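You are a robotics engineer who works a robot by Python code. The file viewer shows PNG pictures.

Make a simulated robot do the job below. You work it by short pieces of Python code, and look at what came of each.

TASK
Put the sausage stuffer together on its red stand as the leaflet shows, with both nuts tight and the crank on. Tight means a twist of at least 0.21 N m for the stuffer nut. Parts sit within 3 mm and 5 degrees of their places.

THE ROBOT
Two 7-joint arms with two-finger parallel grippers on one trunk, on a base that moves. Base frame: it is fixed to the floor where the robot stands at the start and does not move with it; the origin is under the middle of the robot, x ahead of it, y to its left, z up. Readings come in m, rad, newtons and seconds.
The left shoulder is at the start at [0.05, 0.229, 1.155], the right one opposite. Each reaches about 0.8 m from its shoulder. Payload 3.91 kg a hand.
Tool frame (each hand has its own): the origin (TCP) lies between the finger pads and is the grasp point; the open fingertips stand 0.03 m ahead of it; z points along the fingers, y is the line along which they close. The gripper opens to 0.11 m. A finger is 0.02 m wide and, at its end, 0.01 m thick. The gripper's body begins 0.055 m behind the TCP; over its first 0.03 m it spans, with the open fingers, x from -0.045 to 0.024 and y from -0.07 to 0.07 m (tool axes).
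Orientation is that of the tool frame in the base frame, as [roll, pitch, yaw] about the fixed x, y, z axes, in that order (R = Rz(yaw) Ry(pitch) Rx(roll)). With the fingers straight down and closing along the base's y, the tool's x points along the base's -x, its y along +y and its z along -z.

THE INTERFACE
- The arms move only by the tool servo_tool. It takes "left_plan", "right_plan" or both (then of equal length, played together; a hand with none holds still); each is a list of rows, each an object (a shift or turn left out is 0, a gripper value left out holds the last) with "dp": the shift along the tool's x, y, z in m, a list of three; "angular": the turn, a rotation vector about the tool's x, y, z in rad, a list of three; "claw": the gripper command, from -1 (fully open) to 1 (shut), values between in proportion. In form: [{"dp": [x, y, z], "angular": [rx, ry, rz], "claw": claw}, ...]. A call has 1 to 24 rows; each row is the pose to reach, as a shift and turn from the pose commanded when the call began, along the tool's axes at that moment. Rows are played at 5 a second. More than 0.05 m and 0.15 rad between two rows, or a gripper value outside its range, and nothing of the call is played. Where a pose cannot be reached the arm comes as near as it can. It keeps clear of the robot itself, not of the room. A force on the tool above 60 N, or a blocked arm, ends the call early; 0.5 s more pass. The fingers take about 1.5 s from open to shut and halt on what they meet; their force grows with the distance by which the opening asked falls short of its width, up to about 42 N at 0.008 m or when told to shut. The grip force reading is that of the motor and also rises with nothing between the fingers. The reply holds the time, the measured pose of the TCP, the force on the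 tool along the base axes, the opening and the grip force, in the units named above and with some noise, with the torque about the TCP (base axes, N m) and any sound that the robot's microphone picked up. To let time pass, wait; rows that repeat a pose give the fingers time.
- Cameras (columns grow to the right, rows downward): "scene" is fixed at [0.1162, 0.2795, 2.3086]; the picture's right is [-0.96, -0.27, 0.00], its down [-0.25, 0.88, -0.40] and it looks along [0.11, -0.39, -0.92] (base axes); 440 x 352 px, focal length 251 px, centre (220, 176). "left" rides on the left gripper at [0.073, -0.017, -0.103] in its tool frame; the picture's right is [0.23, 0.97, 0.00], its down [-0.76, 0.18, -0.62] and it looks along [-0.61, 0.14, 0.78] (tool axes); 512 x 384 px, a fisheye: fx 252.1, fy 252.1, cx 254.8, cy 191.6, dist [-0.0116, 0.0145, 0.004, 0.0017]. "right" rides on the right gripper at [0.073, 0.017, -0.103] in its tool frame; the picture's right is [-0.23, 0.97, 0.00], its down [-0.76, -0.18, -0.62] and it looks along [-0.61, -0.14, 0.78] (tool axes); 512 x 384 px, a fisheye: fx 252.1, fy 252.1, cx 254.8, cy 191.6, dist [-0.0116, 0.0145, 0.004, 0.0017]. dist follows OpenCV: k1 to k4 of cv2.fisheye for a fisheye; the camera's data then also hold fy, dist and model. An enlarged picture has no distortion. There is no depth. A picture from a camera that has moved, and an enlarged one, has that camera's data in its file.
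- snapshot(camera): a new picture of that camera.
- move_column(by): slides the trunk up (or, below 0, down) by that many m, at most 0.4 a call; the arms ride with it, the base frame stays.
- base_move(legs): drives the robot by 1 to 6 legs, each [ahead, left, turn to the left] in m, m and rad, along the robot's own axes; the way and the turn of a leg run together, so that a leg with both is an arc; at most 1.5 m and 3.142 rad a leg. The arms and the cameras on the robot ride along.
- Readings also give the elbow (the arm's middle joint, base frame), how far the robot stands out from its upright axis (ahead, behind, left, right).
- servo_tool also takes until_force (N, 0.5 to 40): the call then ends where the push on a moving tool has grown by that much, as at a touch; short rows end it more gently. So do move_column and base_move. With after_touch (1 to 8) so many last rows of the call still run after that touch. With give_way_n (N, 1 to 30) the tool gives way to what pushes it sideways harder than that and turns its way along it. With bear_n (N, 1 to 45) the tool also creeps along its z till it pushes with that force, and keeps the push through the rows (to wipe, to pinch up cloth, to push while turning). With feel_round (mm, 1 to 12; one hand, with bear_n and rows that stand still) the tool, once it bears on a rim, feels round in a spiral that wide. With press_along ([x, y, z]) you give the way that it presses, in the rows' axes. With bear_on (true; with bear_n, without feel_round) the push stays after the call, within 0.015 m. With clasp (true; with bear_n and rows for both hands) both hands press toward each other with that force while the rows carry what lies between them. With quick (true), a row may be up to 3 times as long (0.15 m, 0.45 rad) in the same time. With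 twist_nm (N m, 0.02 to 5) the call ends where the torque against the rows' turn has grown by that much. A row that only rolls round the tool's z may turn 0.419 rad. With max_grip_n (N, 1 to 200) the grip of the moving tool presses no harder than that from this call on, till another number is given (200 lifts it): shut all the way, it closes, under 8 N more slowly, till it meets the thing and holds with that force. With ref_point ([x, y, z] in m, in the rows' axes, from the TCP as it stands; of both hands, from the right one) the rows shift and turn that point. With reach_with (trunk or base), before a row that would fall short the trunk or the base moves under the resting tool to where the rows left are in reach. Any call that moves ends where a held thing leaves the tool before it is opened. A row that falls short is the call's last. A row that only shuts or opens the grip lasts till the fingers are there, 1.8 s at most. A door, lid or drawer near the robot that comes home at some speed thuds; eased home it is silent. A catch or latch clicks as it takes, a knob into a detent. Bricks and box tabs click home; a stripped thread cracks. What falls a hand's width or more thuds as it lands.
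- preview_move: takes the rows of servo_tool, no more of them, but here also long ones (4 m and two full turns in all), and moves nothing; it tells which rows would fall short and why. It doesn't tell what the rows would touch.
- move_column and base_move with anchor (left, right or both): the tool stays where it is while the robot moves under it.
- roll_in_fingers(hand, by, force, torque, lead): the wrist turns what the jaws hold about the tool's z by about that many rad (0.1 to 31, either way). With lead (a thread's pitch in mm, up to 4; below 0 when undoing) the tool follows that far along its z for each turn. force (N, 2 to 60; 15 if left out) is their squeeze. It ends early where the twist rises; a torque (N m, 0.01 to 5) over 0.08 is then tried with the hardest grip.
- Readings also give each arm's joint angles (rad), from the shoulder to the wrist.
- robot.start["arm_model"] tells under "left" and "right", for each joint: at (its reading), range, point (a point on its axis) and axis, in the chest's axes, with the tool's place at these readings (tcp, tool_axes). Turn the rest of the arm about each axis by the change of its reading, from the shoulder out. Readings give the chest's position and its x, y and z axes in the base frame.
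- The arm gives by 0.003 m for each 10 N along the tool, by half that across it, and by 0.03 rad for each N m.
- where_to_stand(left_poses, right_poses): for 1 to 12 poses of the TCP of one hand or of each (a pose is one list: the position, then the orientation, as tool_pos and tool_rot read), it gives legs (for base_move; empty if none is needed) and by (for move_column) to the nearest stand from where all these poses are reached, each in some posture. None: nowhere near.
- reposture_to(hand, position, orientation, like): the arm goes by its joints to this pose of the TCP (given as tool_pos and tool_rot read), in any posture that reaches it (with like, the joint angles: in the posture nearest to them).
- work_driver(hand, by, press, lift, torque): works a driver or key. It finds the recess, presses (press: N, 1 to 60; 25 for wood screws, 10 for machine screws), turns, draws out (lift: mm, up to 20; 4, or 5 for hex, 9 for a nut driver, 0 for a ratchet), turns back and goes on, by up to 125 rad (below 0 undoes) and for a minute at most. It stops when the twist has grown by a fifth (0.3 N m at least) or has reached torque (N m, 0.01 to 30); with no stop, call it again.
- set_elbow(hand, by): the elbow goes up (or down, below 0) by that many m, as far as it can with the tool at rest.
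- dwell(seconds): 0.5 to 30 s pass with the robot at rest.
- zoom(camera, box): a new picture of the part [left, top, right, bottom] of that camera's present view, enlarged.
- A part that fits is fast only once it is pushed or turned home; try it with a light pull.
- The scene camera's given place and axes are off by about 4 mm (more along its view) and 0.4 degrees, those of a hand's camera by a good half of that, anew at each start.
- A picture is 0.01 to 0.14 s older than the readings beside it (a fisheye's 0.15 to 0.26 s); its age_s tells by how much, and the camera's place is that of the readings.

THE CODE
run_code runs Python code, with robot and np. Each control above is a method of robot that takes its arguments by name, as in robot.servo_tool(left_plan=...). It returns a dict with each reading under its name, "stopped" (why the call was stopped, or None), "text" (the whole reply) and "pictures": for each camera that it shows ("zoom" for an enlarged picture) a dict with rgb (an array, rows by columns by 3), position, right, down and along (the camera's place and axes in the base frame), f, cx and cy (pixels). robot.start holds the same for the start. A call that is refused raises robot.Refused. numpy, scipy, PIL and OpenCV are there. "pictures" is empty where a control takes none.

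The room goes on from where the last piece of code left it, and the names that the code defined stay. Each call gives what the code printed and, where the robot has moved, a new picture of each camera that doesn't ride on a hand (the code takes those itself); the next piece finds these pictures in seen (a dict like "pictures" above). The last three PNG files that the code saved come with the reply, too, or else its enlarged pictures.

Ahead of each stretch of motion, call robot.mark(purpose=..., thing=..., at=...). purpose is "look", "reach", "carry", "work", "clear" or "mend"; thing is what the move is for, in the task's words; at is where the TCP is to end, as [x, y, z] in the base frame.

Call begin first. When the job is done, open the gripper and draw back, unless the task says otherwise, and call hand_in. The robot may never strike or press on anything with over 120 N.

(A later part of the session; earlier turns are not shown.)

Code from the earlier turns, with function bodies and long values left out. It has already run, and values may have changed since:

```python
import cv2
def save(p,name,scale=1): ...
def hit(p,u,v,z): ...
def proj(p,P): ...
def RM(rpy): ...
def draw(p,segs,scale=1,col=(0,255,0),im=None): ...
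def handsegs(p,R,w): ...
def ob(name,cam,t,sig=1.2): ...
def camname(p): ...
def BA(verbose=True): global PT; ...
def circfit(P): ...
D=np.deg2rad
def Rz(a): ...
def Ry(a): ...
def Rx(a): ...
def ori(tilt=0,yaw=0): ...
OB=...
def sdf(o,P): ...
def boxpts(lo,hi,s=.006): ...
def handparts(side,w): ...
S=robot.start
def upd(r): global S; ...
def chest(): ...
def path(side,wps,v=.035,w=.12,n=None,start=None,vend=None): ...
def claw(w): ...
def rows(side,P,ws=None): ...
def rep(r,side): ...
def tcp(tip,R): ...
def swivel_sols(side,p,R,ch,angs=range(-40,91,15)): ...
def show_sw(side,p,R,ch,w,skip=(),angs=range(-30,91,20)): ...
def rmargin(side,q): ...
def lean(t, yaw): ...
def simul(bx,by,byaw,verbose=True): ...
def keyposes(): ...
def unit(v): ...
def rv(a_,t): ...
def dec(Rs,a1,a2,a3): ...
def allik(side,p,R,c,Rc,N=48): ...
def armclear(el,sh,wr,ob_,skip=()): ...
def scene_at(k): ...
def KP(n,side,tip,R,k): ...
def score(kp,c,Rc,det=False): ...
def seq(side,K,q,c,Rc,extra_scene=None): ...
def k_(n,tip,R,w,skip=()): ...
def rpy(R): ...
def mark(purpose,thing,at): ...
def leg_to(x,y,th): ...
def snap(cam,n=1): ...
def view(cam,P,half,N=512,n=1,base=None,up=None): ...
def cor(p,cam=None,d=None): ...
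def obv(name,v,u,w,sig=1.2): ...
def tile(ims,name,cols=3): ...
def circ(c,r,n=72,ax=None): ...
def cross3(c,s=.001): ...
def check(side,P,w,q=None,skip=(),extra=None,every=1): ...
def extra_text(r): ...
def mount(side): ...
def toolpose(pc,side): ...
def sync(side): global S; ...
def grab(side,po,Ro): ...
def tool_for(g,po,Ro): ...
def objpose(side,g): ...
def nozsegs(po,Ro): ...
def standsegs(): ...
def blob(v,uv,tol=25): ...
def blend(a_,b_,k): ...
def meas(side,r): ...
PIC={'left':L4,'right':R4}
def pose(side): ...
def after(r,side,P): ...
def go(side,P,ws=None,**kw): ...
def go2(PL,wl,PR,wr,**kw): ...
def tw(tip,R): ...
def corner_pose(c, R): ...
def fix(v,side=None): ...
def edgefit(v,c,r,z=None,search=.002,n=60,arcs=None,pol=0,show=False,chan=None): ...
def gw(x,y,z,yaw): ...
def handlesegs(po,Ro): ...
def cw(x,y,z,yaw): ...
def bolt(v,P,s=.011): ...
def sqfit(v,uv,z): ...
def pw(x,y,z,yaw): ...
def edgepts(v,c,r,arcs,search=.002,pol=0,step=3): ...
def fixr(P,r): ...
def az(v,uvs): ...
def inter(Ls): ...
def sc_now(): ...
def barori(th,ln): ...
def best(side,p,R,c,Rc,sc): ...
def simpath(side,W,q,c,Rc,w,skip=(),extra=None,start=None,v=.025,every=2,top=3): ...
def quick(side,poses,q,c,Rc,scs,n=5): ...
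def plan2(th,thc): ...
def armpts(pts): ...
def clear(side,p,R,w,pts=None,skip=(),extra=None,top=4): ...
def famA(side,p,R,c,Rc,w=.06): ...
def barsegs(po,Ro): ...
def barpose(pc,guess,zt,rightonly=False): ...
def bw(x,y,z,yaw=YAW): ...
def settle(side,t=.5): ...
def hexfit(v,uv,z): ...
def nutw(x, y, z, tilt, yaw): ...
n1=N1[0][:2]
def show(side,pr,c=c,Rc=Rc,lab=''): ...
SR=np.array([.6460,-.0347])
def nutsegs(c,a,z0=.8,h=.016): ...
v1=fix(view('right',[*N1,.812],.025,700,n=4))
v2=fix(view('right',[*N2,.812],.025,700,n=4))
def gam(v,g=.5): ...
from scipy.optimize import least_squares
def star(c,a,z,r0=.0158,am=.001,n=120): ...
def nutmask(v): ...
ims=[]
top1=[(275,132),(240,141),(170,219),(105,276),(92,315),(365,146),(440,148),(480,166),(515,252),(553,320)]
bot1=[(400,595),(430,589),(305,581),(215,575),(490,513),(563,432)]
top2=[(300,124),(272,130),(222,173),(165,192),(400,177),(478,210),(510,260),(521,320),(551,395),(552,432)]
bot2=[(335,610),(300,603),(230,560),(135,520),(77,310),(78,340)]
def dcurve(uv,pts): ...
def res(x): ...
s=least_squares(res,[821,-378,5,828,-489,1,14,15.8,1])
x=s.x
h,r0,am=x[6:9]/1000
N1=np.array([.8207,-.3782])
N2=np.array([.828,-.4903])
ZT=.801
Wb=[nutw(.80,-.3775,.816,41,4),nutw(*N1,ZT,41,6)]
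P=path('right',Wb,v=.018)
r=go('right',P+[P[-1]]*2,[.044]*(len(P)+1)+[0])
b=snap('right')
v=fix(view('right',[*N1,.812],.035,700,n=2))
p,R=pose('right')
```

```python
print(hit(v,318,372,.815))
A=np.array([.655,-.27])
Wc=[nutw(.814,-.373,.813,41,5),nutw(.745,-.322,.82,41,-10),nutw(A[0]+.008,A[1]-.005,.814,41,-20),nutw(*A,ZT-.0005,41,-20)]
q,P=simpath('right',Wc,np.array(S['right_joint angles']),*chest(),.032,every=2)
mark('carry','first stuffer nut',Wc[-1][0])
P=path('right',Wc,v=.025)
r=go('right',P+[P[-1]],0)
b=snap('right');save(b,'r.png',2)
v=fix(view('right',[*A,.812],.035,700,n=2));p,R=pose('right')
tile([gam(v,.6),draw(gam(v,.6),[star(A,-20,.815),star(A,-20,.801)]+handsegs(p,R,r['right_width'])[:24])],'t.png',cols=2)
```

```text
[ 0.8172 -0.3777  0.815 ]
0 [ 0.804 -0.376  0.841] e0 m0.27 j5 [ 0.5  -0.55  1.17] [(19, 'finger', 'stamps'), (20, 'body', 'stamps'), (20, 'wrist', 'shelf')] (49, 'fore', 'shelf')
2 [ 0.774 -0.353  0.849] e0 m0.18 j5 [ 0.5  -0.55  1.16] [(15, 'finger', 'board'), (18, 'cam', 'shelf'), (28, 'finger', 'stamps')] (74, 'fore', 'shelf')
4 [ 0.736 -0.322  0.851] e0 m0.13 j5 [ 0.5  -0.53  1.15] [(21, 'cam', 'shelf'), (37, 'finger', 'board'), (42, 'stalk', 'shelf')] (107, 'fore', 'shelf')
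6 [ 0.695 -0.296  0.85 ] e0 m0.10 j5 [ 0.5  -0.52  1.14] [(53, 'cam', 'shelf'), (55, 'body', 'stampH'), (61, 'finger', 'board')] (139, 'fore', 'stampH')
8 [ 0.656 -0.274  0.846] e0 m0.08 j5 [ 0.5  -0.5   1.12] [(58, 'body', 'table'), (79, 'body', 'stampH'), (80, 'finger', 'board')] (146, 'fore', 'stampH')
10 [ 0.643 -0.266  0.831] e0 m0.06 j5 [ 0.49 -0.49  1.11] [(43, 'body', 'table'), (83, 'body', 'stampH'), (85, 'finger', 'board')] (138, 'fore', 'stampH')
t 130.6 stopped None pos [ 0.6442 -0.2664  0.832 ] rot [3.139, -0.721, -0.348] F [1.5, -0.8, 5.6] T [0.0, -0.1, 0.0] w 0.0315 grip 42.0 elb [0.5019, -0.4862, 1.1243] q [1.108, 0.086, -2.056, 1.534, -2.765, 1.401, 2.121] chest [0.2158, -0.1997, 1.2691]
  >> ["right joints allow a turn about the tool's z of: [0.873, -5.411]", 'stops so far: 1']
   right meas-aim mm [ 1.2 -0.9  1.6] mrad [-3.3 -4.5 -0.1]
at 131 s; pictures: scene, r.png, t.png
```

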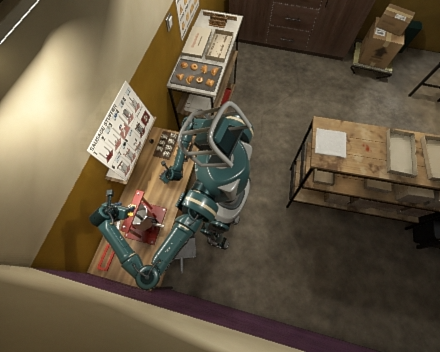

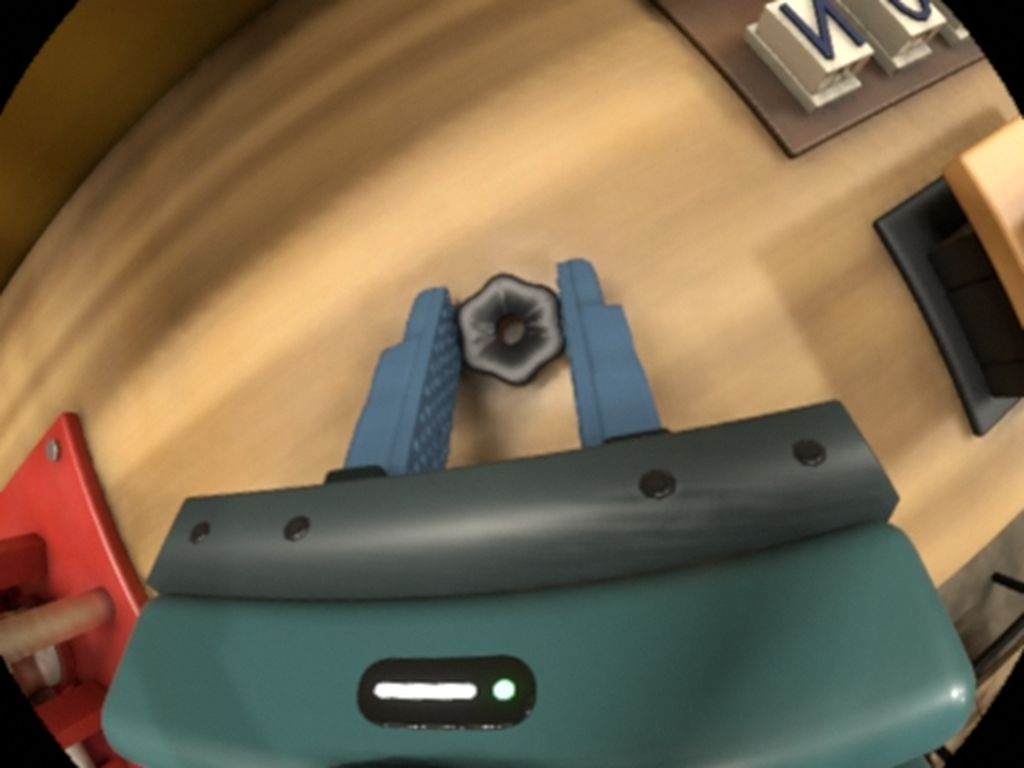

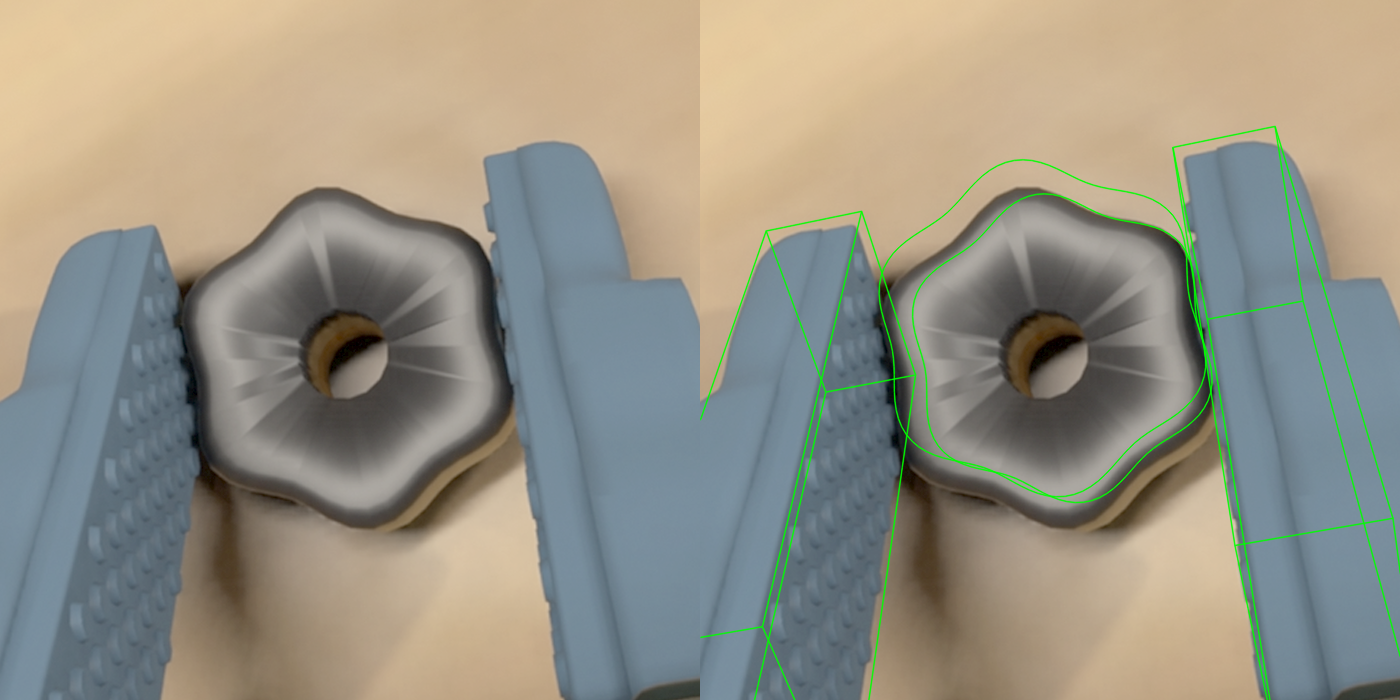

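```python
A1=hit(v,344,355,.815)[:2];print(A1)
OB['nutA']=('c',A1,.017,.8,.815)
c,Rc=chest();qR=np.array(S['right_joint angles']);p,R=pose('right')
A2=np.array([.665,-.335]);N2=np.array([.8262,-.4895])
Wd0=[nutw(A[0]-.002,A[1],.823,41,-20)]
Wd=[nutw(.745,-.325,.823,41.5,-9),nutw(.812,-.385,.819,42,-1),nutw(.816,-.44,.819,42,0),nutw(.816,N2[1],.818,42,1)]
We=[nutw(*N2,ZT,42,1)]
Wf=[nutw(N2[0]-.002,N2[1]+.006,.812,42,1),nutw(.82,-.40,.813,42,-2),nutw(.76,-.34,.818,42,-10),nutw(A2[0]+.01,A2[1],.815,42,-20),nutw(*A2,ZT,42,-20)]
Wg=[nutw(A2[0]-.015,A2[1],.83,42,-20),nutw(.61,-.37,.93,35,-20),nutw(.58,-.50,1.02,25,-20)]
q=qR;st=None
for nm,W,w in(('d0',Wd0,.044),('d',Wd,.044),('e',We,.044),('f',Wf,.032),('g',Wg,.044)):
    print(nm);q,P=simpath('right',W,q,c,Rc,w,start=st,every=2);st=W[-1]
print(robot.preview_move(right_plan=rows('right',Wd0+Wd+We+Wf+Wg))['text'])
Rl=ori(0,-80)
W=[tw([.645,-.10,1.13],Rl),tw([.645,-.2,1.06],Rl),tw([A2[0]-.003,A2[1]+.005,.90],Rl),tw([*A2,.803],Rl)]
q,P=simpath('left',W,np.array(S['left_joint angles']),c,Rc,.05,every=4)
```

```text
[ 0.6522 -0.269 ]
d0
0 [ 0.642 -0.266  0.838] e0 m0.11 j5 [ 0.5  -0.49  1.13] [(5, 'finger', 'nutA'), (49, 'body', 'table'), (68, 'body', 'nutA')] (147, 'fore', 'stampH')
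2 [ 0.641 -0.266  0.854] e0 m0.13 j5 [ 0.5  -0.49  1.13] [(10, 'finger', 'nutA'), (66, 'body', 'table'), (81, 'body', 'nutA')] (159, 'fore', 'stampH')
d
0 [ 0.65  -0.27   0.854] e0 m0.13 j5 [ 0.5  -0.49  1.14] [(11, 'finger', 'nutA'), (66, 'body', 'table'), (75, 'body', 'nutA')] (157, 'fore', 'stampH')
2 [ 0.69  -0.294  0.854] e0 m0.13 j5 [ 0.51 -0.51  1.15] [(35, 'finger', 'nutA'), (51, 'body', 'nutA'), (56, 'cam', 'shelf')] (145, 'fore', 'shelf')
4 [ 0.73  -0.322  0.854] e0 m0.14 j5 [ 0.51 -0.53  1.16] [(23, 'cam', 'shelf'), (34, 'finger', 'board'), (45, 'body', 'stampH')] (112, 'fore', 'shelf')
6 [ 0.774 -0.352  0.851] e0 m0.18 j5 [ 0.51 -0.54  1.17] [(15, 'cam', 'shelf'), (17, 'finger', 'board'), (24, 'finger', 'stamps')] (75, 'fore', 'shelf')
8 [ 0.799 -0.389  0.849] e0 m0.22 j5 [ 0.5  -0.55  1.18] [(17, 'cam', 'shelf'), (18, 'finger', 'stamps'), (23, 'wrist', 'shelf')] (54, 'fore', 'shelf')
10 [ 0.802 -0.438  0.849] e0 m0.22 j5 [ 0.49 -0.58  1.18] [(17, 'cam', 'shelf'), (20, 'wrist', 'shelf'), (21, 'finger', 'stamps')] (52, 'fore', 'shelf')
12 [ 0.802 -0.482  0.849] e0 m0.22 j5 [ 0.48 -0.6   1.19] [(18, 'cam', 'shelf'), (20, 'finger', 'stamps'), (20, 'wrist', 'shelf')] (53, 'fore', 'shelf')
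13 [ 0.802 -0.49   0.848] e0 m0.23 j5 [ 0.48 -0.6   1.19] [(18, 'cam', 'shelf'), (20, 'finger', 'stamps'), (21, 'wrist', 'shelf')] (54, 'fore', 'shelf')
e
0 [ 0.805 -0.49   0.844] e0 m0.23 j5 [ 0.48 -0.6   1.19] [(19, 'finger', 'stamps'), (20, 'wrist', 'shelf'), (22, 'body', 'stamps')] (52, 'fore', 'shelf')
2 [ 0.813 -0.49   0.831] e0 m0.25 j5 [ 0.48 -0.59  1.18] [(9, 'body', 'stamps'), (16, 'finger', 'stamps'), (22, 'wrist', 'shelf')] (49, 'fore', 'shelf')
f
0 [ 0.811 -0.485  0.842] e0 m0.25 j5 [ 0.49 -0.59  1.18] [(17, 'wrist', 'shelf'), (19, 'body', 'stamps'), (22, 'finger', 'stamps')] (47, 'fore', 'shelf')
2 [ 0.808 -0.441  0.843] e0 m0.23 j5 [ 0.49 -0.57  1.18] [(18, 'wrist', 'shelf'), (21, 'body', 'stamps'), (21, 'finger', 'stamps')] (48, 'fore', 'shelf')
4 [ 0.804 -0.39   0.844] e0 m0.23 j5 [ 0.5  -0.54  1.17] [(17, 'finger', 'stamps'), (21, 'wrist', 'shelf'), (22, 'body', 'stamps')] (51, 'fore', 'shelf')
6 [ 0.769 -0.348  0.848] e0 m0.17 j5 [ 0.51 -0.53  1.16] [(15, 'finger', 'board'), (19, 'cam', 'shelf'), (33, 'finger', 'stamps')] (80, 'fore', 'shelf')
8 [ 0.723 -0.334  0.848] e0 m0.12 j5 [ 0.5  -0.54  1.16] [(25, 'finger', 'board'), (31, 'body', 'stampH'), (33, 'cam', 'shelf')] (119, 'fore', 'shelf')
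10 [ 0.67  -0.33   0.846] e0 m0.07 j5 [ 0.5  -0.54  1.15] [(26, 'body', 'stampH'), (27, 'finger', 'board'), (28, 'finger', 'nutA')] (124, 'fore', 'stampH')
12 [ 0.652 -0.33   0.831] e0 m0.04 j5 [ 0.49 -0.54  1.13] [(13, 'finger', 'nutA'), (22, 'body', 'stampH'), (22, 'finger', 'board')] (113, 'fore', 'stampH')
g
0 [ 0.647 -0.33   0.84 ] e0 m0.04 j5 [ 0.49 -0.54  1.14] [(17, 'finger', 'nutA'), (21, 'finger', 'board'), (23, 'finger', 'stampH')] (120, 'fore', 'stampH')
2 [ 0.628 -0.333  0.883] e0 m0.11 j5 [ 0.49 -0.56  1.16] [(21, 'finger', 'stampH'), (44, 'finger', 'nutA'), (51, 'body', 'stampH')] (157, 'fore', 'stampH')
4 [ 0.611 -0.349  0.93 ] e0 m0.22 j5 [ 0.49 -0.59  1.19] [(37, 'finger', 'stampH'), (92, 'body', 'stampH'), (94, 'finger', 'nutA')] (201, 'fore', 'stampH')
6 [ 0.598 -0.372  0.969] e0 m0.34 j4 [ 0.47 -0.62  1.22] [(75, 'finger', 'stampH'), (126, 'body', 'stampH'), (130, 'finger', 'shelf')] (220, 'fore', 'leaf')
8 [ 0.589 -0.403  1.002] e0 m0.24 j4 [ 0.45 -0.65  1.24] [(107, 'finger', 'stampH'), (128, 'finger', 'shelf'), (136, 'cam', 'leaf')] (224, 'fore', 'leaf')
10 [ 0.581 -0.445  1.03 ] e0 m0.18 j4 [ 0.4  -0.69  1.27] [(130, 'finger', 'shelf'), (135, 'finger', 'stampH'), (137, 'cam', 'leaf')] (228, 'fore', 'leaf')
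12 [ 0.576 -0.49   1.05 ] e0 m0.17 j4 [ 0.35 -0.72  1.28] [(134, 'finger', 'shelf'), (136, 'cam', 'leaf'), (144, 'finger', 'leaf')] (230, 'fore', 'leaf')
13 [ 0.576 -0.498  1.053] e0 m0.18 j4 [ 0.34 -0.72  1.28] [(135, 'cam', 'leaf'), (135, 'finger', 'shelf'), (144, 'finger', 'leaf')] (231, 'fore', 'leaf')
every row is in reach
0 [0.644 0.059 1.168] e0 m0.54 j4 [0.4  0.31 1.29] [(32, 'finger', 'spindle'), (35, 'elbow', 'wallL'), (52, 'upper', 'wallL')] (35, 'elbow', 'wallL')
4 [ 0.645 -0.04   1.165] e0 m0.47 j4 [0.49 0.25 1.35] [(53, 'finger', 'studR'), (59, 'cam', 'leaf'), (66, 'finger', 'barP')] (95, 'elbow', 'wallL')
8 [ 0.645 -0.129  1.15 ] e0 m0.59 j4 [0.55 0.15 1.38] [(47, 'body', 'leaf'), (50, 'wrist', 'leaf'), (52, 'cam', 'leaf')] (79, 'fore', 'leaf')
12 [ 0.645 -0.206  1.084] e0 m0.60 j3 [0.59 0.08 1.36] [(47, 'body', 'leaf'), (50, 'wrist', 'leaf'), (52, 'cam', 'leaf')] (75, 'fore', 'leaf')
16 [ 0.653 -0.283  1.014] e0 m0.53 j2 [ 0.61 -0.01  1.31] [(38, 'body', 'shelf'), (39, 'body', 'leaf'), (42, 'wrist', 'leaf')] (67, 'fore', 'leaf')
20 [ 0.662 -0.33   0.933] e0 m0.33 j2 [ 0.6  -0.07  1.25] [(22, 'body', 'shelf'), (27, 'cam', 'shelf'), (32, 'body', 'leaf')] (59, 'fore', 'leaf')
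24 [ 0.665 -0.335  0.841] e0 m0.23 j2 [ 0.58 -0.09  1.19] [(22, 'wrist', 'shelf'), (32, 'wrist', 'leaf'), (36, 'finger', 'stampH')] (51, 'fore', 'shelf')
25 [ 0.665 -0.335  0.833] e0 m0.23 j2 [ 0.58 -0.1   1.18] [(22, 'wrist', 'shelf'), (32, 'body', 'stampH'), (34, 'wrist', 'leaf')] (51, 'fore', 'shelf')
at 131 s; pictures: scene
```

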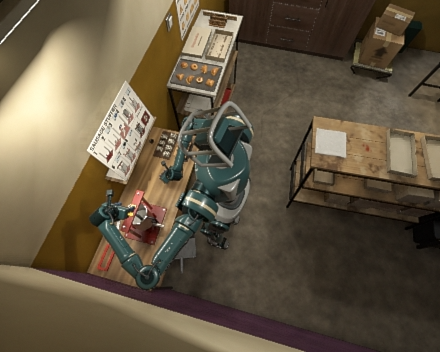

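```python
p,R=pose('right')
mark('clear','first stuffer nut',Wd0[-1][0])
P=[(p,R)]*2+path('right',Wd0,v=.02)
r=go('right',P,.046)
mark('reach','second stuffer nut',We[-1][0])
P=path('right',Wd,v=.028);print(len(P))
r=go('right',P+[P[-1]]*2,.046)
b=snap('right');save(b,'r.png',2)
v=fix(view('right',[*N2,.812],.035,700,n=3));p,R=pose('right')
tile([gam(v,.6),draw(gam(v,.6),[star(N2,1,.815),star(N2,1,.801)]+handsegs(p,R,r['right_width'])[:24])],'t.png',cols=2)
```

```text
t 132.7 stopped None pos [ 0.6426 -0.2665  0.8527] rot [-3.131, -0.716, -0.354] F [-0.3, -0.6, 0.2] T [0.03, -0.01, -0.03] w 0.0463 grip 0.0 elb [0.503, -0.49, 1.1364] q [1.141, 0.105, -2.03, 1.602, -2.74, 1.44, 2.11] chest [0.2161, -0.1996, 1.2689]
  >> ["right joints allow a turn about the tool's z of: [1.047, -5.585]", 'stops so far: 1']
   right meas-aim mm [ 1.9  0.1 -1.4] mrad [ 6.5 -1.5  2. ]
13
t 135.7 stopped None pos [ 0.8017 -0.4889  0.8462] rot [3.138, -0.731, 0.019] F [-0.1, -0.3, 1.2] T [-0.01, -0.02, -0.02] w 0.0463 grip 0.1 elb [0.4784, -0.605, 1.1867] q [1.302, 0.489, -2.129, 1.185, -2.642, 0.435, 1.511] chest [0.2161, -0.1996, 1.2694]
  >> ["right joints allow a turn about the tool's z of: [2.793, -5.061]", 'stops so far: 1']
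   right meas-aim mm [-1.1  0.9 -2.3] mrad [-2.7  2.2 -1.8]
at 136 s; pictures: scene, r.png, t.png
```

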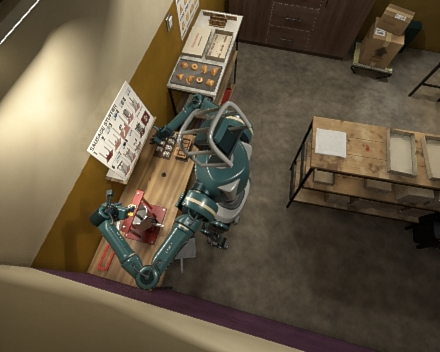

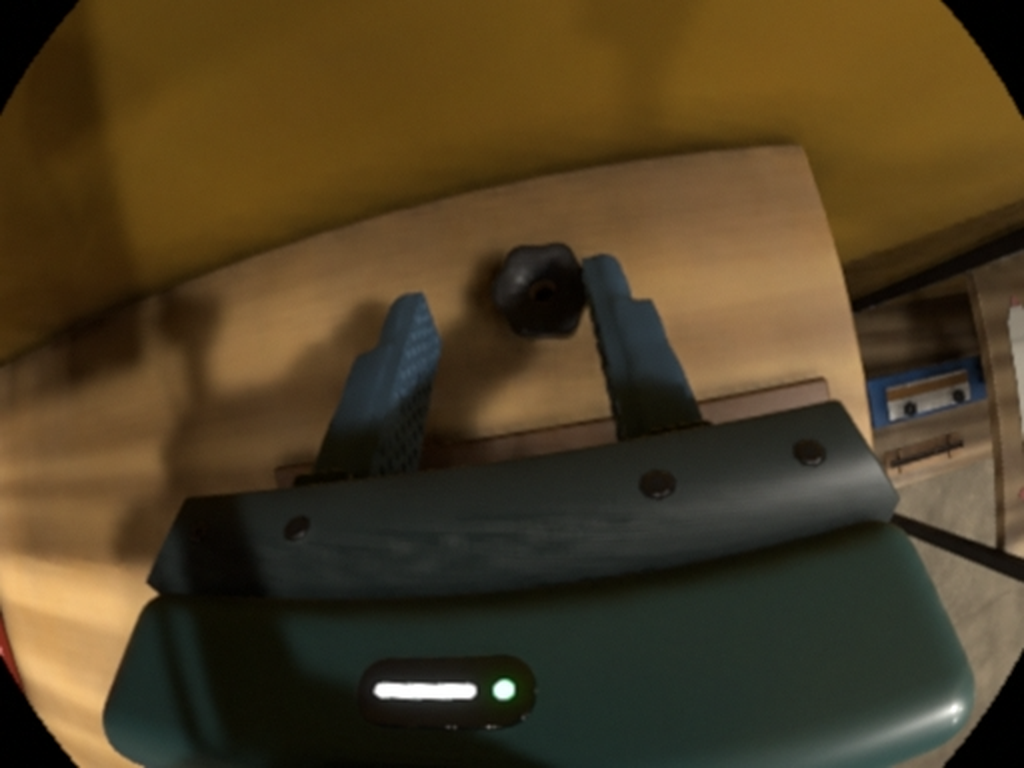

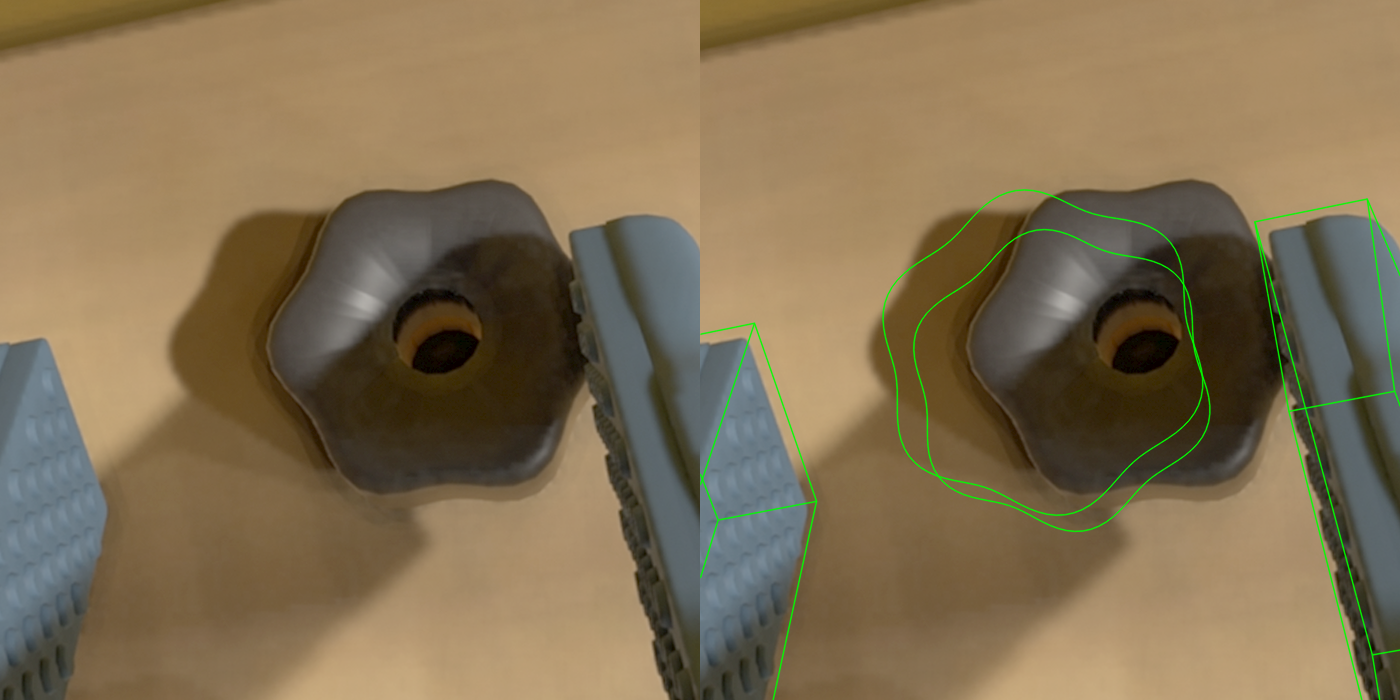

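```python
print(hit(v,437,332,.815));print(hexfit(v,[(503,181),(350,194),(268,346),(362,492),(535,482),(590,325)],.815))
print(pose('right'),toolpose(PIC['right'],'right'))
```

```text
[ 0.8261 -0.4993  0.815 ]
(array([ 0.8259, -0.499 ,  0.815 ]), np.float64(24.18119844426423), np.float64(0.0168403743010165))
(array([ 0.802 , -0.4894,  0.8477]), array([[ 0.7436,  0.0168,  0.6685],
       [ 0.0131, -0.9999,  0.0106],
       [ 0.6686,  0.0009, -0.7437]])) (array([ 0.8009, -0.4888,  0.8462]), array([[ 0.7447,  0.0148,  0.6673],
       [ 0.0127, -0.9999,  0.0079],
       [ 0.6673,  0.0026, -0.7448]]))
at 136 s; pictures: none, as the robot has not moved
```

```python
N2=np.array([.8255,-.4991])
We=[nutw(.819,N2[1],.8175,42,3),nutw(*N2,ZT+.0008,42,4)]
q,_=simpath('right',We,np.array(S['right_joint angles']),*chest(),.046,every=1)
mark('reach','second stuffer nut',We[-1][0])
P=path('right',We,v=.012)
r=go('right',P+[P[-1]]*2,[.046]*(len(P)+1)+[0])
b=snap('right');save(b,'r.png',2)
v=fix(view('right',[*N2,.812],.035,700,n=2));p,R=pose('right')
tile([gam(v,.6),draw(gam(v,.6),[star(N2,24,.815),star(N2,24,.801)]+handsegs(p,R,r['right_width'])[:24])],'t.png',cols=2)
```

```text
0 [ 0.804 -0.498  0.848] e0 m0.25 j5 [ 0.48 -0.61  1.19] [(19, 'cam', 'shelf'), (19, 'wrist', 'shelf'), (20, 'finger', 'stamps')] (52, 'fore', 'shelf')
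1 [ 0.81 -0.5   0.84] e0 m0.27 j5 [ 0.48 -0.6   1.18] [(18, 'body', 'stamps'), (18, 'finger', 'stamps'), (19, 'wrist', 'shelf')] (49, 'fore', 'shelf')
2 [ 0.812 -0.5    0.832] e0 m0.27 j5 [ 0.48 -0.59  1.18] [(10, 'body', 'stamps'), (14, 'finger', 'stamps'), (22, 'wrist', 'shelf')] (49, 'fore', 'shelf')
t 137.7 stopped None pos [ 0.8106 -0.5018  0.8328] rot [3.136, -0.73, 0.074] F [0.2, 0.4, 0.2] T [0.01, -0.01, -0.01] w 0.0274 grip 42.0 elb [0.4764, -0.5992, 1.1715] q [1.246, 0.475, -2.091, 1.058, -2.552, 0.321, 1.335] chest [0.2161, -0.1997, 1.2708]
  >> ["right joints allow a turn about the tool's z of: [3.142, -4.887]", 'stops so far: 1']
   right meas-aim mm [-0.7 -0.7  0.2] mrad [-3.8  2.9  0.4]
at 138 s; pictures: scene, r.png, t.png
```

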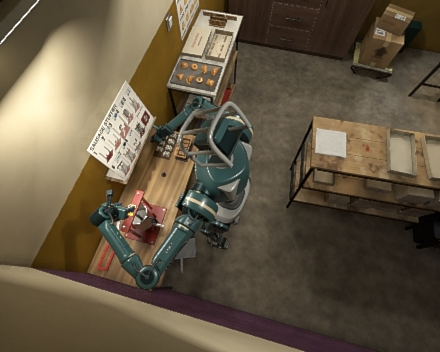

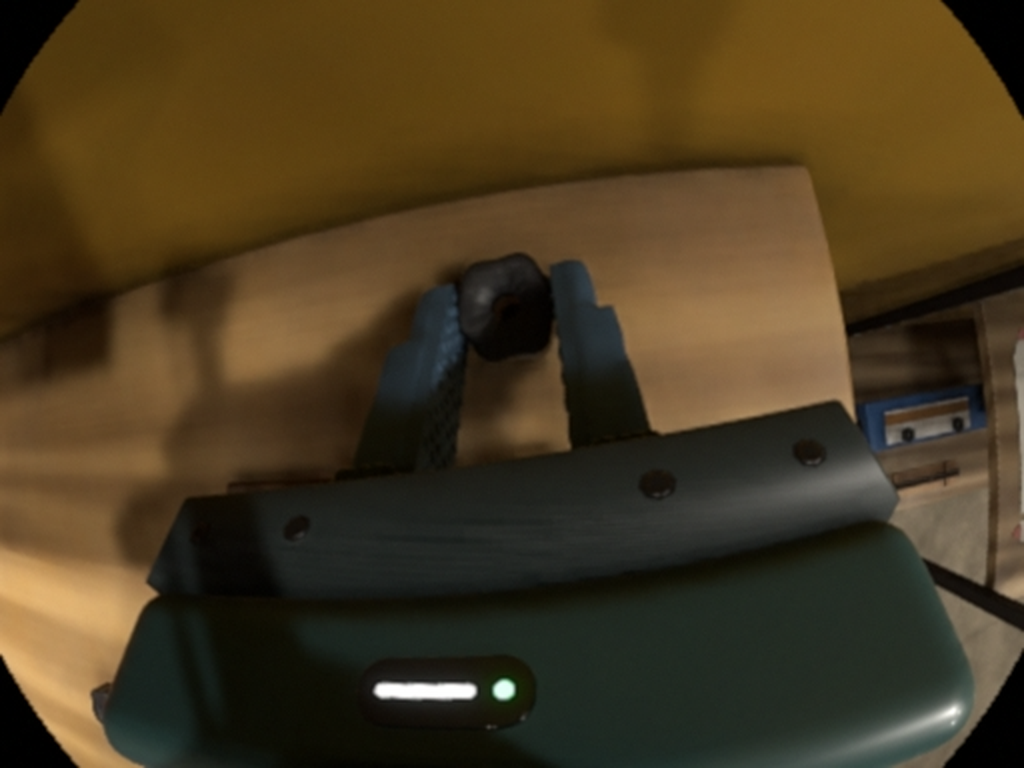

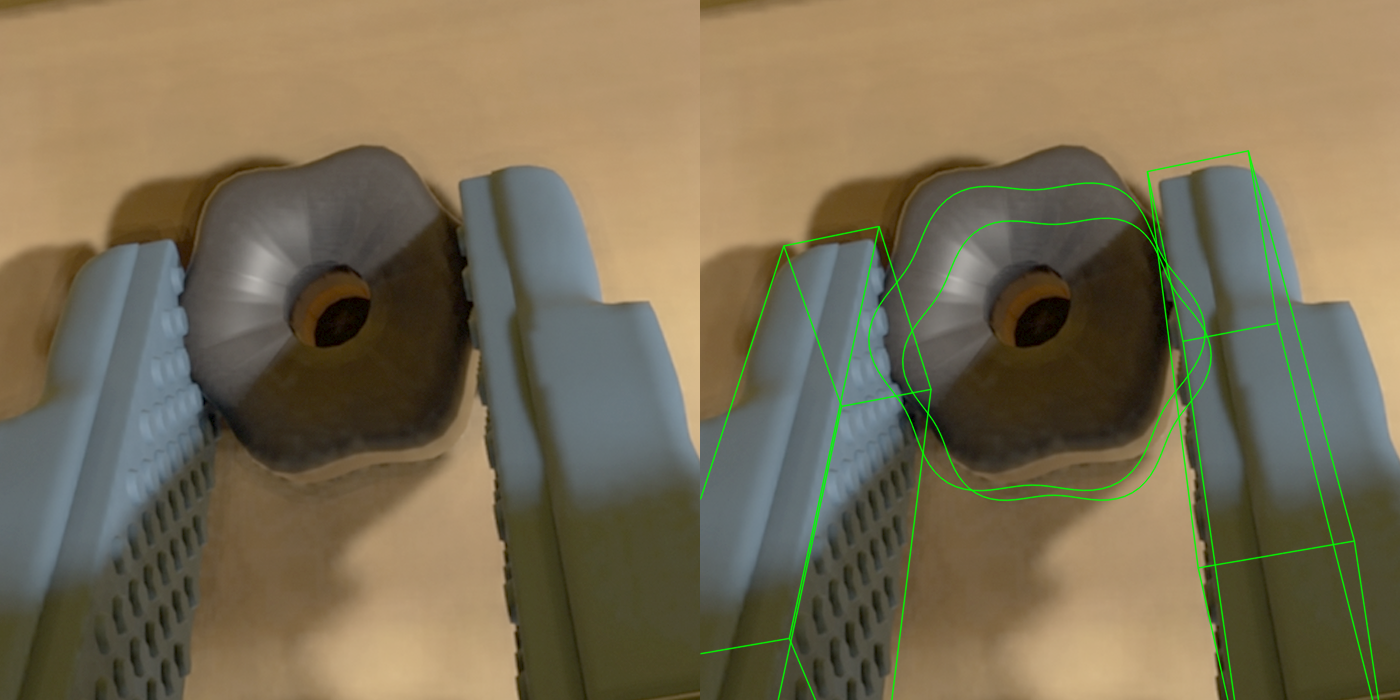

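```python
A2=np.array([.658,-.332])
Wf=[nutw(N2[0]-.003,N2[1]+.007,.8145,42,3),nutw(.82,-.40,.816,42,-2),nutw(.76,-.338,.82,42,-11),nutw(A2[0]+.012,A2[1]-.001,.817,42,-22),nutw(*A2,ZT+.0008,42,-22)]
q,_=simpath('right',Wf,np.array(S['right_joint angles']),*chest(),.028,every=2)
mark('carry','second stuffer nut',Wf[-1][0])
P=path('right',Wf,v=.025)
r=go('right',P+[P[-1]],0)
b=snap('right');save(b,'r.png',2)
v=fix(view('right',[*A2,.812],.035,700,n=2));v1=fix(view('right',[*A1,.812],.035,700,n=2));p,R=pose('right')
tile([gam(v,.8),draw(gam(v1,.8),[star(A1,-20,.815),star(A1,-20,.801)])],'t.png',cols=2)
```

```text
0 [ 0.81  -0.496  0.843] e0 m0.30 j5 [ 0.47 -0.6   1.18] [(17, 'wrist', 'shelf'), (20, 'body', 'stamps'), (20, 'finger', 'stamps')] (49, 'fore', 'shelf')
2 [ 0.808 -0.454  0.846] e0 m0.24 j5 [ 0.48 -0.59  1.17] [(17, 'wrist', 'shelf'), (21, 'cam', 'shelf'), (22, 'finger', 'stamps')] (50, 'fore', 'shelf')
4 [ 0.806 -0.402  0.846] e0 m0.21 j5 [ 0.49 -0.56  1.16] [(18, 'wrist', 'shelf'), (20, 'cam', 'shelf'), (21, 'finger', 'stamps')] (50, 'fore', 'shelf')
6 [ 0.782 -0.357  0.849] e0 m0.15 j5 [ 0.5  -0.54  1.15] [(18, 'cam', 'shelf'), (18, 'finger', 'board'), (26, 'finger', 'stamps')] (69, 'fore', 'shelf')
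8 [ 0.74  -0.334  0.85 ] e0 m0.08 j5 [ 0.49 -0.54  1.14] [(21, 'cam', 'shelf'), (28, 'finger', 'board'), (42, 'stalk', 'shelf')] (106, 'fore', 'shelf')
10 [ 0.687 -0.33   0.849] e0 m0.03 j5 [ 0.48 -0.54  1.13] [(27, 'body', 'stampH'), (31, 'finger', 'board'), (39, 'finger', 'nutA')] (125, 'fore', 'stampH')
12 [ 0.65  -0.327  0.84 ] e0 m0.02 j5 [ 0.48 -0.54  1.12] [(18, 'finger', 'nutA'), (29, 'finger', 'board'), (30, 'body', 'stampH')] (121, 'fore', 'stampH')
13 [ 0.645 -0.327  0.832] e0 m0.02 j5 [ 0.48 -0.54  1.12] [(12, 'finger', 'nutA'), (27, 'body', 'stampH'), (27, 'finger', 'board')] (116, 'fore', 'stampH')
t 140.8 stopped None pos [ 0.6443 -0.3277  0.8321] rot [-3.137, -0.735, -0.387] F [0.2, 0.8, -0.7] T [-0.02, -0.04, 0.02] w 0.0274 grip 41.8 elb [0.4837, -0.5403, 1.1198] q [1.089, 0.274, -2.012, 1.644, -2.857, 1.393, 2.094] chest [0.2162, -0.1997, 1.2706]
  >> ["right joints allow a turn about the tool's z of: [0.873, -5.585]", 'stops so far: 1']
   right meas-aim mm [-0.6 -0.4  0.8] mrad [ 3.2 -2.8  0.5]
at 141 s; pictures: scene, r.png, t.png
```

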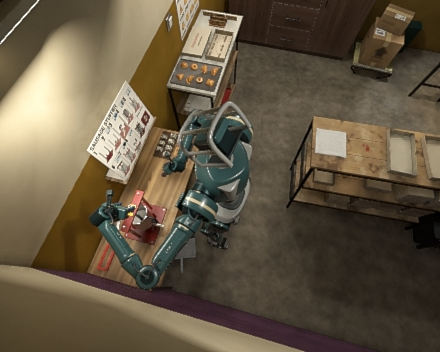

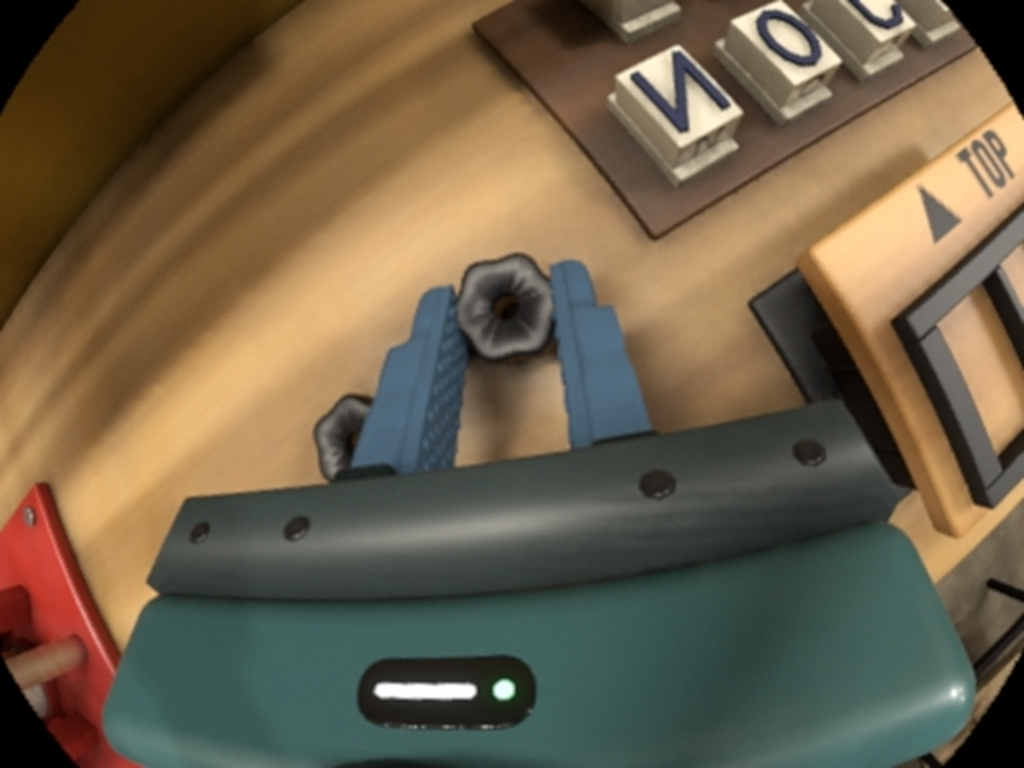

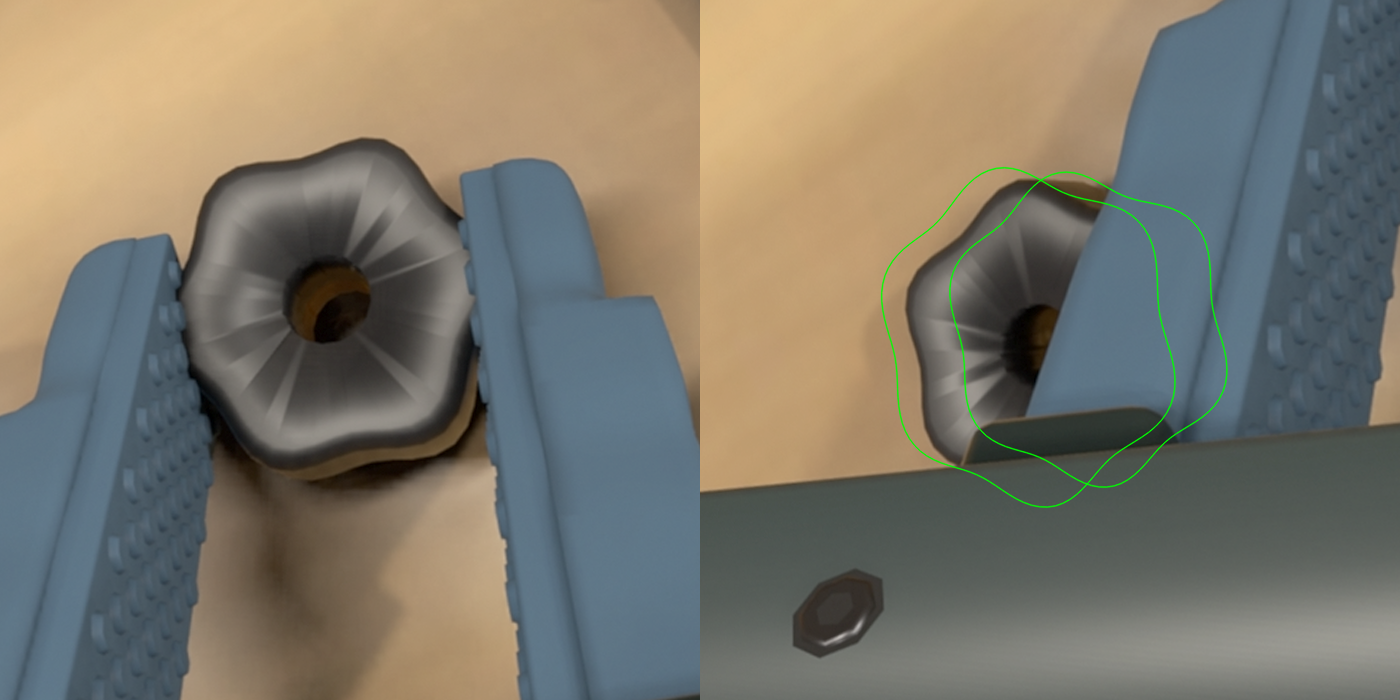

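```python
B2=hit(v,329,300,.815)[:2];print(B2,hexfit(v,[(378,140),(220,175),(180,335),(280,470),(440,428),(478,270)],.815))
OB['nutB']=('c',B2,.017,.8,.815)
p,R=pose('right')
Wg=[nutw(A2[0]-.008,A2[1]+.002,.835,40,-23),nutw(.61,-.365,.935,32,-23),nutw(.56,-.52,1.01,25,-22)]
q,_=simpath('right',Wg,np.array(S['right_joint angles']),*chest(),.04,every=3)
mark('clear','second stuffer nut',Wg[-1][0])
pd=(p-[0,0,.001],R)
P=[pd]*4+path('right',Wg,v=.032,start=pd)
r=go('right',P,[0]+[.04]*(len(P)-1))
v3=cor(view('scene',[.657,-.3,.81],.07,700,n=3))
tile([draw(v3,[star(A1,-20,.815),star(B2,10,.815)])],'t.png',cols=1)
```

```text
[ 0.6609 -0.3332] (array([ 0.6609, -0.333 ,  0.815 ]), np.float64(9.998577956145185), np.float64(0.016348180701848392))
0 [ 0.643 -0.326  0.842] e0 m0.03 j5 [ 0.48 -0.54  1.13] [(3, 'finger', 'nutB'), (16, 'finger', 'nutA'), (27, 'finger', 'stampH')] (125, 'fore', 'stampH')
3 [ 0.625 -0.333  0.912] e0 m0.21 j5 [ 0.49 -0.57  1.16] [(31, 'finger', 'stampH'), (67, 'finger', 'nutB'), (71, 'finger', 'nutA')] (188, 'fore', 'stampH')
6 [ 0.6   -0.365  0.971] e0 m0.37 j4 [ 0.47 -0.62  1.2 ] [(76, 'finger', 'stampH'), (126, 'cam', 'leaf'), (127, 'finger', 'shelf')] (210, 'fore', 'leaf')
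9 [ 0.58  -0.414  1.011] e0 m0.21 j4 [ 0.43 -0.67  1.23] [(115, 'finger', 'stampH'), (134, 'finger', 'shelf'), (140, 'cam', 'leaf')] (226, 'fore', 'leaf')
12 [ 0.562 -0.487  1.038] e0 m0.13 j4 [ 0.35 -0.72  1.26] [(142, 'finger', 'stampH'), (149, 'finger', 'shelf'), (152, 'cam', 'leaf')] (244, 'fore', 'leaf')
14 [ 0.556 -0.518  1.043] e0 m0.13 j4 [ 0.31 -0.73  1.26] [(148, 'finger', 'stampH'), (155, 'finger', 'shelf'), (158, 'cam', 'leaf')] (251, 'fore', 'leaf')
t 144.7 stopped None pos [ 0.5571 -0.5195  1.042 ] rot [-3.137, -0.435, -0.386] F [0.3, 0.2, -0.1] T [0.0, 0.02, -0.01] w 0.0405 grip 0.1 elb [0.3116, -0.7331, 1.2616] q [1.511, 1.216, -1.751, 2.382, -2.197, 1.368, 1.491] chest [0.2178, -0.2005, 1.2721]
  >> ["right joints allow a turn about the tool's z of: [1.571, -4.712]", 'stops so far: 1']
   right meas-aim mm [ 1.7 -0.8 -0.9] mrad [ 2.9 -0.7 -0.8]
at 145 s; pictures: scene, t.png
```

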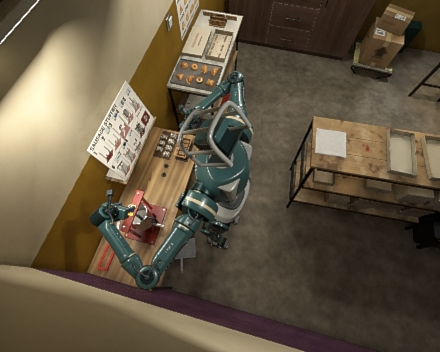

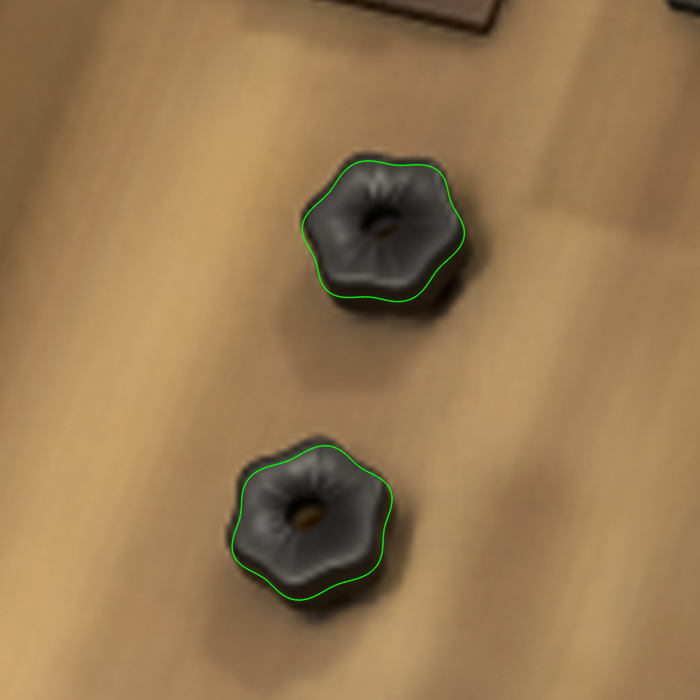

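```python
c,Rc=chest();qL=np.array(S['left_joint angles'])
A1=np.array([.6525,-.270]);Rl=ori(0,-110)
W=[tw([.635,-.04,1.15],ori(17,-95)),tw([.635,-.165,1.07],ori(4,-105)),tw([A1[0]-.002,A1[1]+.006,.90],Rl),tw([*A1,.845],Rl)]
q,P=simpath('left',W,qL,c,Rc,.048,every=3,v=.035);print(len(P))
W1=[tw([*A1,.804],Rl)]
q,P=simpath('left',W1,q,c,Rc,.048,every=3,start=W[-1])
for yw in(-110,-85):
    R2=ori(0,yw)
    W2=[tw([A1[0]-.003,A1[1]+.005,.90],Rl),tw([.638,-.15,1.07],ori(0,(yw-110)/2)),tw([.644,-.06,1.108],R2),tw([*SR,1.097],R2),tw([*SR,1.07],R2)]
    q2,P=simpath('left',W2,q,c,Rc,.028,every=4,start=W1[-1]);print(np.round(q2,2))
```

```text
0 [0.642 0.056 1.172] e0 m0.53 j4 [0.4  0.31 1.29] [(34, 'finger', 'spindle'), (36, 'elbow', 'wallL'), (53, 'upper', 'wallL')] (36, 'elbow', 'wallL')
3 [ 0.636 -0.038  1.178] e0 m0.46 j4 [0.48 0.27 1.34] [(64, 'finger', 'studR'), (75, 'body', 'leaf'), (79, 'finger', 'barP')] (83, 'elbow', 'wallL')
6 [ 0.636 -0.128  1.132] e0 m0.51 j4 [0.55 0.18 1.37] [(53, 'body', 'leaf'), (55, 'wrist', 'leaf'), (70, 'finger', 'leaf')] (86, 'fore', 'leaf')
9 [ 0.638 -0.197  1.062] e0 m0.58 j3 [0.59 0.09 1.35] [(51, 'body', 'leaf'), (55, 'wrist', 'leaf'), (63, 'finger', 'shelf')] (79, 'fore', 'leaf')
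12 [ 0.647 -0.251  0.974] e0 m0.51 j3 [0.61 0.02 1.3 ] [(35, 'body', 'shelf'), (43, 'body', 'leaf'), (47, 'wrist', 'leaf')] (70, 'fore', 'leaf')
15 [ 0.652 -0.27   0.885] e0 m0.44 j3 [ 0.61 -0.02  1.24] [(39, 'wrist', 'shelf'), (41, 'finger', 'nutA'), (43, 'wrist', 'leaf')] (67, 'fore', 'leaf')
16 [ 0.652 -0.27   0.875] e0 m0.43 j3 [ 0.61 -0.02  1.23] [(31, 'finger', 'nutA'), (36, 'wrist', 'shelf'), (42, 'finger', 'nutB')] (65, 'fore', 'shelf')
17
0 [ 0.652 -0.27   0.868] e0 m0.42 j3 [ 0.61 -0.02  1.22] [(24, 'finger', 'nutA'), (35, 'wrist', 'shelf'), (38, 'finger', 'nutB')] (63, 'fore', 'shelf')
3 [ 0.652 -0.27   0.834] e0 m0.40 j3 [ 0.6  -0.03  1.2 ] [(6, 'finger', 'nutA'), (29, 'finger', 'nutB'), (35, 'wrist', 'shelf')] (57, 'fore', 'studR')
0 [ 0.652 -0.27   0.844] e0 m0.41 j3 [ 0.6  -0.03  1.21] [(-1, 'finger', 'nutA'), (30, 'finger', 'nutB'), (35, 'wrist', 'shelf')] (60, 'fore', 'shelf')
4 [ 0.649 -0.264  0.939] e0 m0.48 j3 [ 0.61 -0.    1.27] [(33, 'body', 'shelf'), (41, 'body', 'leaf'), (46, 'wrist', 'leaf')] (70, 'fore', 'leaf')
8 [ 0.642 -0.22   1.031] e0 m0.55 j3 [0.6  0.06 1.33] [(48, 'body', 'leaf'), (53, 'wrist', 'leaf'), (56, 'body', 'shelf')] (76, 'fore', 'leaf')
12 [ 0.638 -0.149  1.101] e0 m0.56 j4 [0.57 0.13 1.37] [(52, 'body', 'leaf'), (57, 'wrist', 'leaf'), (72, 'neck', 'leaf')] (83, 'fore', 'leaf')
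16 [ 0.644 -0.057  1.138] e0 m0.48 j4 [0.52 0.21 1.37] [(26, 'finger', 'studR'), (40, 'finger', 'barP'), (56, 'finger', 'postR')] (100, 'fore', 'leaf')
19 [ 0.646 -0.035  1.1  ] e0 m0.45 j4 [0.52 0.23 1.35] [(2, 'finger', 'barP'), (9, 'finger', 'studR'), (18, 'finger', 'postR')] (112, 'fore', 'leaf')
[ 2.03  0.95 -2.06  2.06 -1.39  1.36 -0.74]
0 [ 0.652 -0.27   0.844] e0 m0.41 j3 [ 0.6  -0.03  1.21] [(-1, 'finger', 'nutA'), (30, 'finger', 'nutB'), (35, 'wrist', 'shelf')] (60, 'fore', 'shelf')
4 [ 0.649 -0.264  0.939] e0 m0.48 j3 [ 0.61 -0.    1.27] [(33, 'body', 'shelf'), (41, 'body', 'leaf'), (46, 'wrist', 'leaf')] (70, 'fore', 'leaf')
8 [ 0.642 -0.22   1.031] e0 m0.55 j3 [0.6  0.06 1.33] [(49, 'body', 'leaf'), (53, 'wrist', 'leaf'), (56, 'body', 'shelf')] (76, 'fore', 'leaf')
12 [ 0.638 -0.149  1.101] e0 m0.56 j4 [0.57 0.13 1.37] [(54, 'body', 'leaf'), (57, 'wrist', 'leaf'), (72, 'neck', 'leaf')] (83, 'fore', 'leaf')
16 [ 0.644 -0.057  1.138] e0 m0.48 j4 [0.52 0.21 1.37] [(26, 'finger', 'studR'), (40, 'finger', 'barP'), (52, 'body', 'leaf')] (100, 'fore', 'leaf')
19 [ 0.646 -0.035  1.1  ] e0 m0.45 j4 [0.52 0.23 1.36] [(2, 'finger', 'barP'), (9, 'finger', 'studR'), (18, 'finger', 'postR')] (112, 'fore', 'leaf')
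[ 2.06  0.94 -2.09  2.06 -1.37  1.34 -0.31]
at 145 s; pictures: none, as the robot has not moved
```

```python
mark('reach','first stuffer nut',W1[-1][0])
P=path('left',W,v=.035)
r=go('left',P+[P[-1]]*2,.046)
b=snap('left');save(b,'l.png',2)
v=fix(view('left',[*A1,.812],.035,700,n=3));v2=fix(view('left',[*B2,.812],.035,700,n=3));p,R=pose('left')
tile([draw(gam(v,.8),[star(A1,-20,.815),star(A1,-20,.801)]+handsegs(p,R,r['left_width'])[:24]),draw(gam(v2,.8),[star(B2,10,.815),star(B2,10,.801)])],'t.png',cols=2)
```

```text
t 148.6 stopped None pos [ 0.6517 -0.2719  0.8769] rot [3.135, -0.007, -1.915] F [0.1, -1.4, -0.5] T [0.01, -0.01, 0.0] w 0.0456 grip 0.1 elb [0.6052, -0.0225, 1.228] q [1.454, 0.077, -2.114, 1.354, -1.564, 1.005, -0.456] chest [0.217, -0.2, 1.2732]
  >> ["left joints allow a turn about the tool's z of: [2.443, -3.491]", 'stops so far: 1']
   left meas-aim mm [-1.2 -1.9  1.3] mrad [-4.2  8.8  5.4]
at 149 s; pictures: scene, l.png, t.png
```

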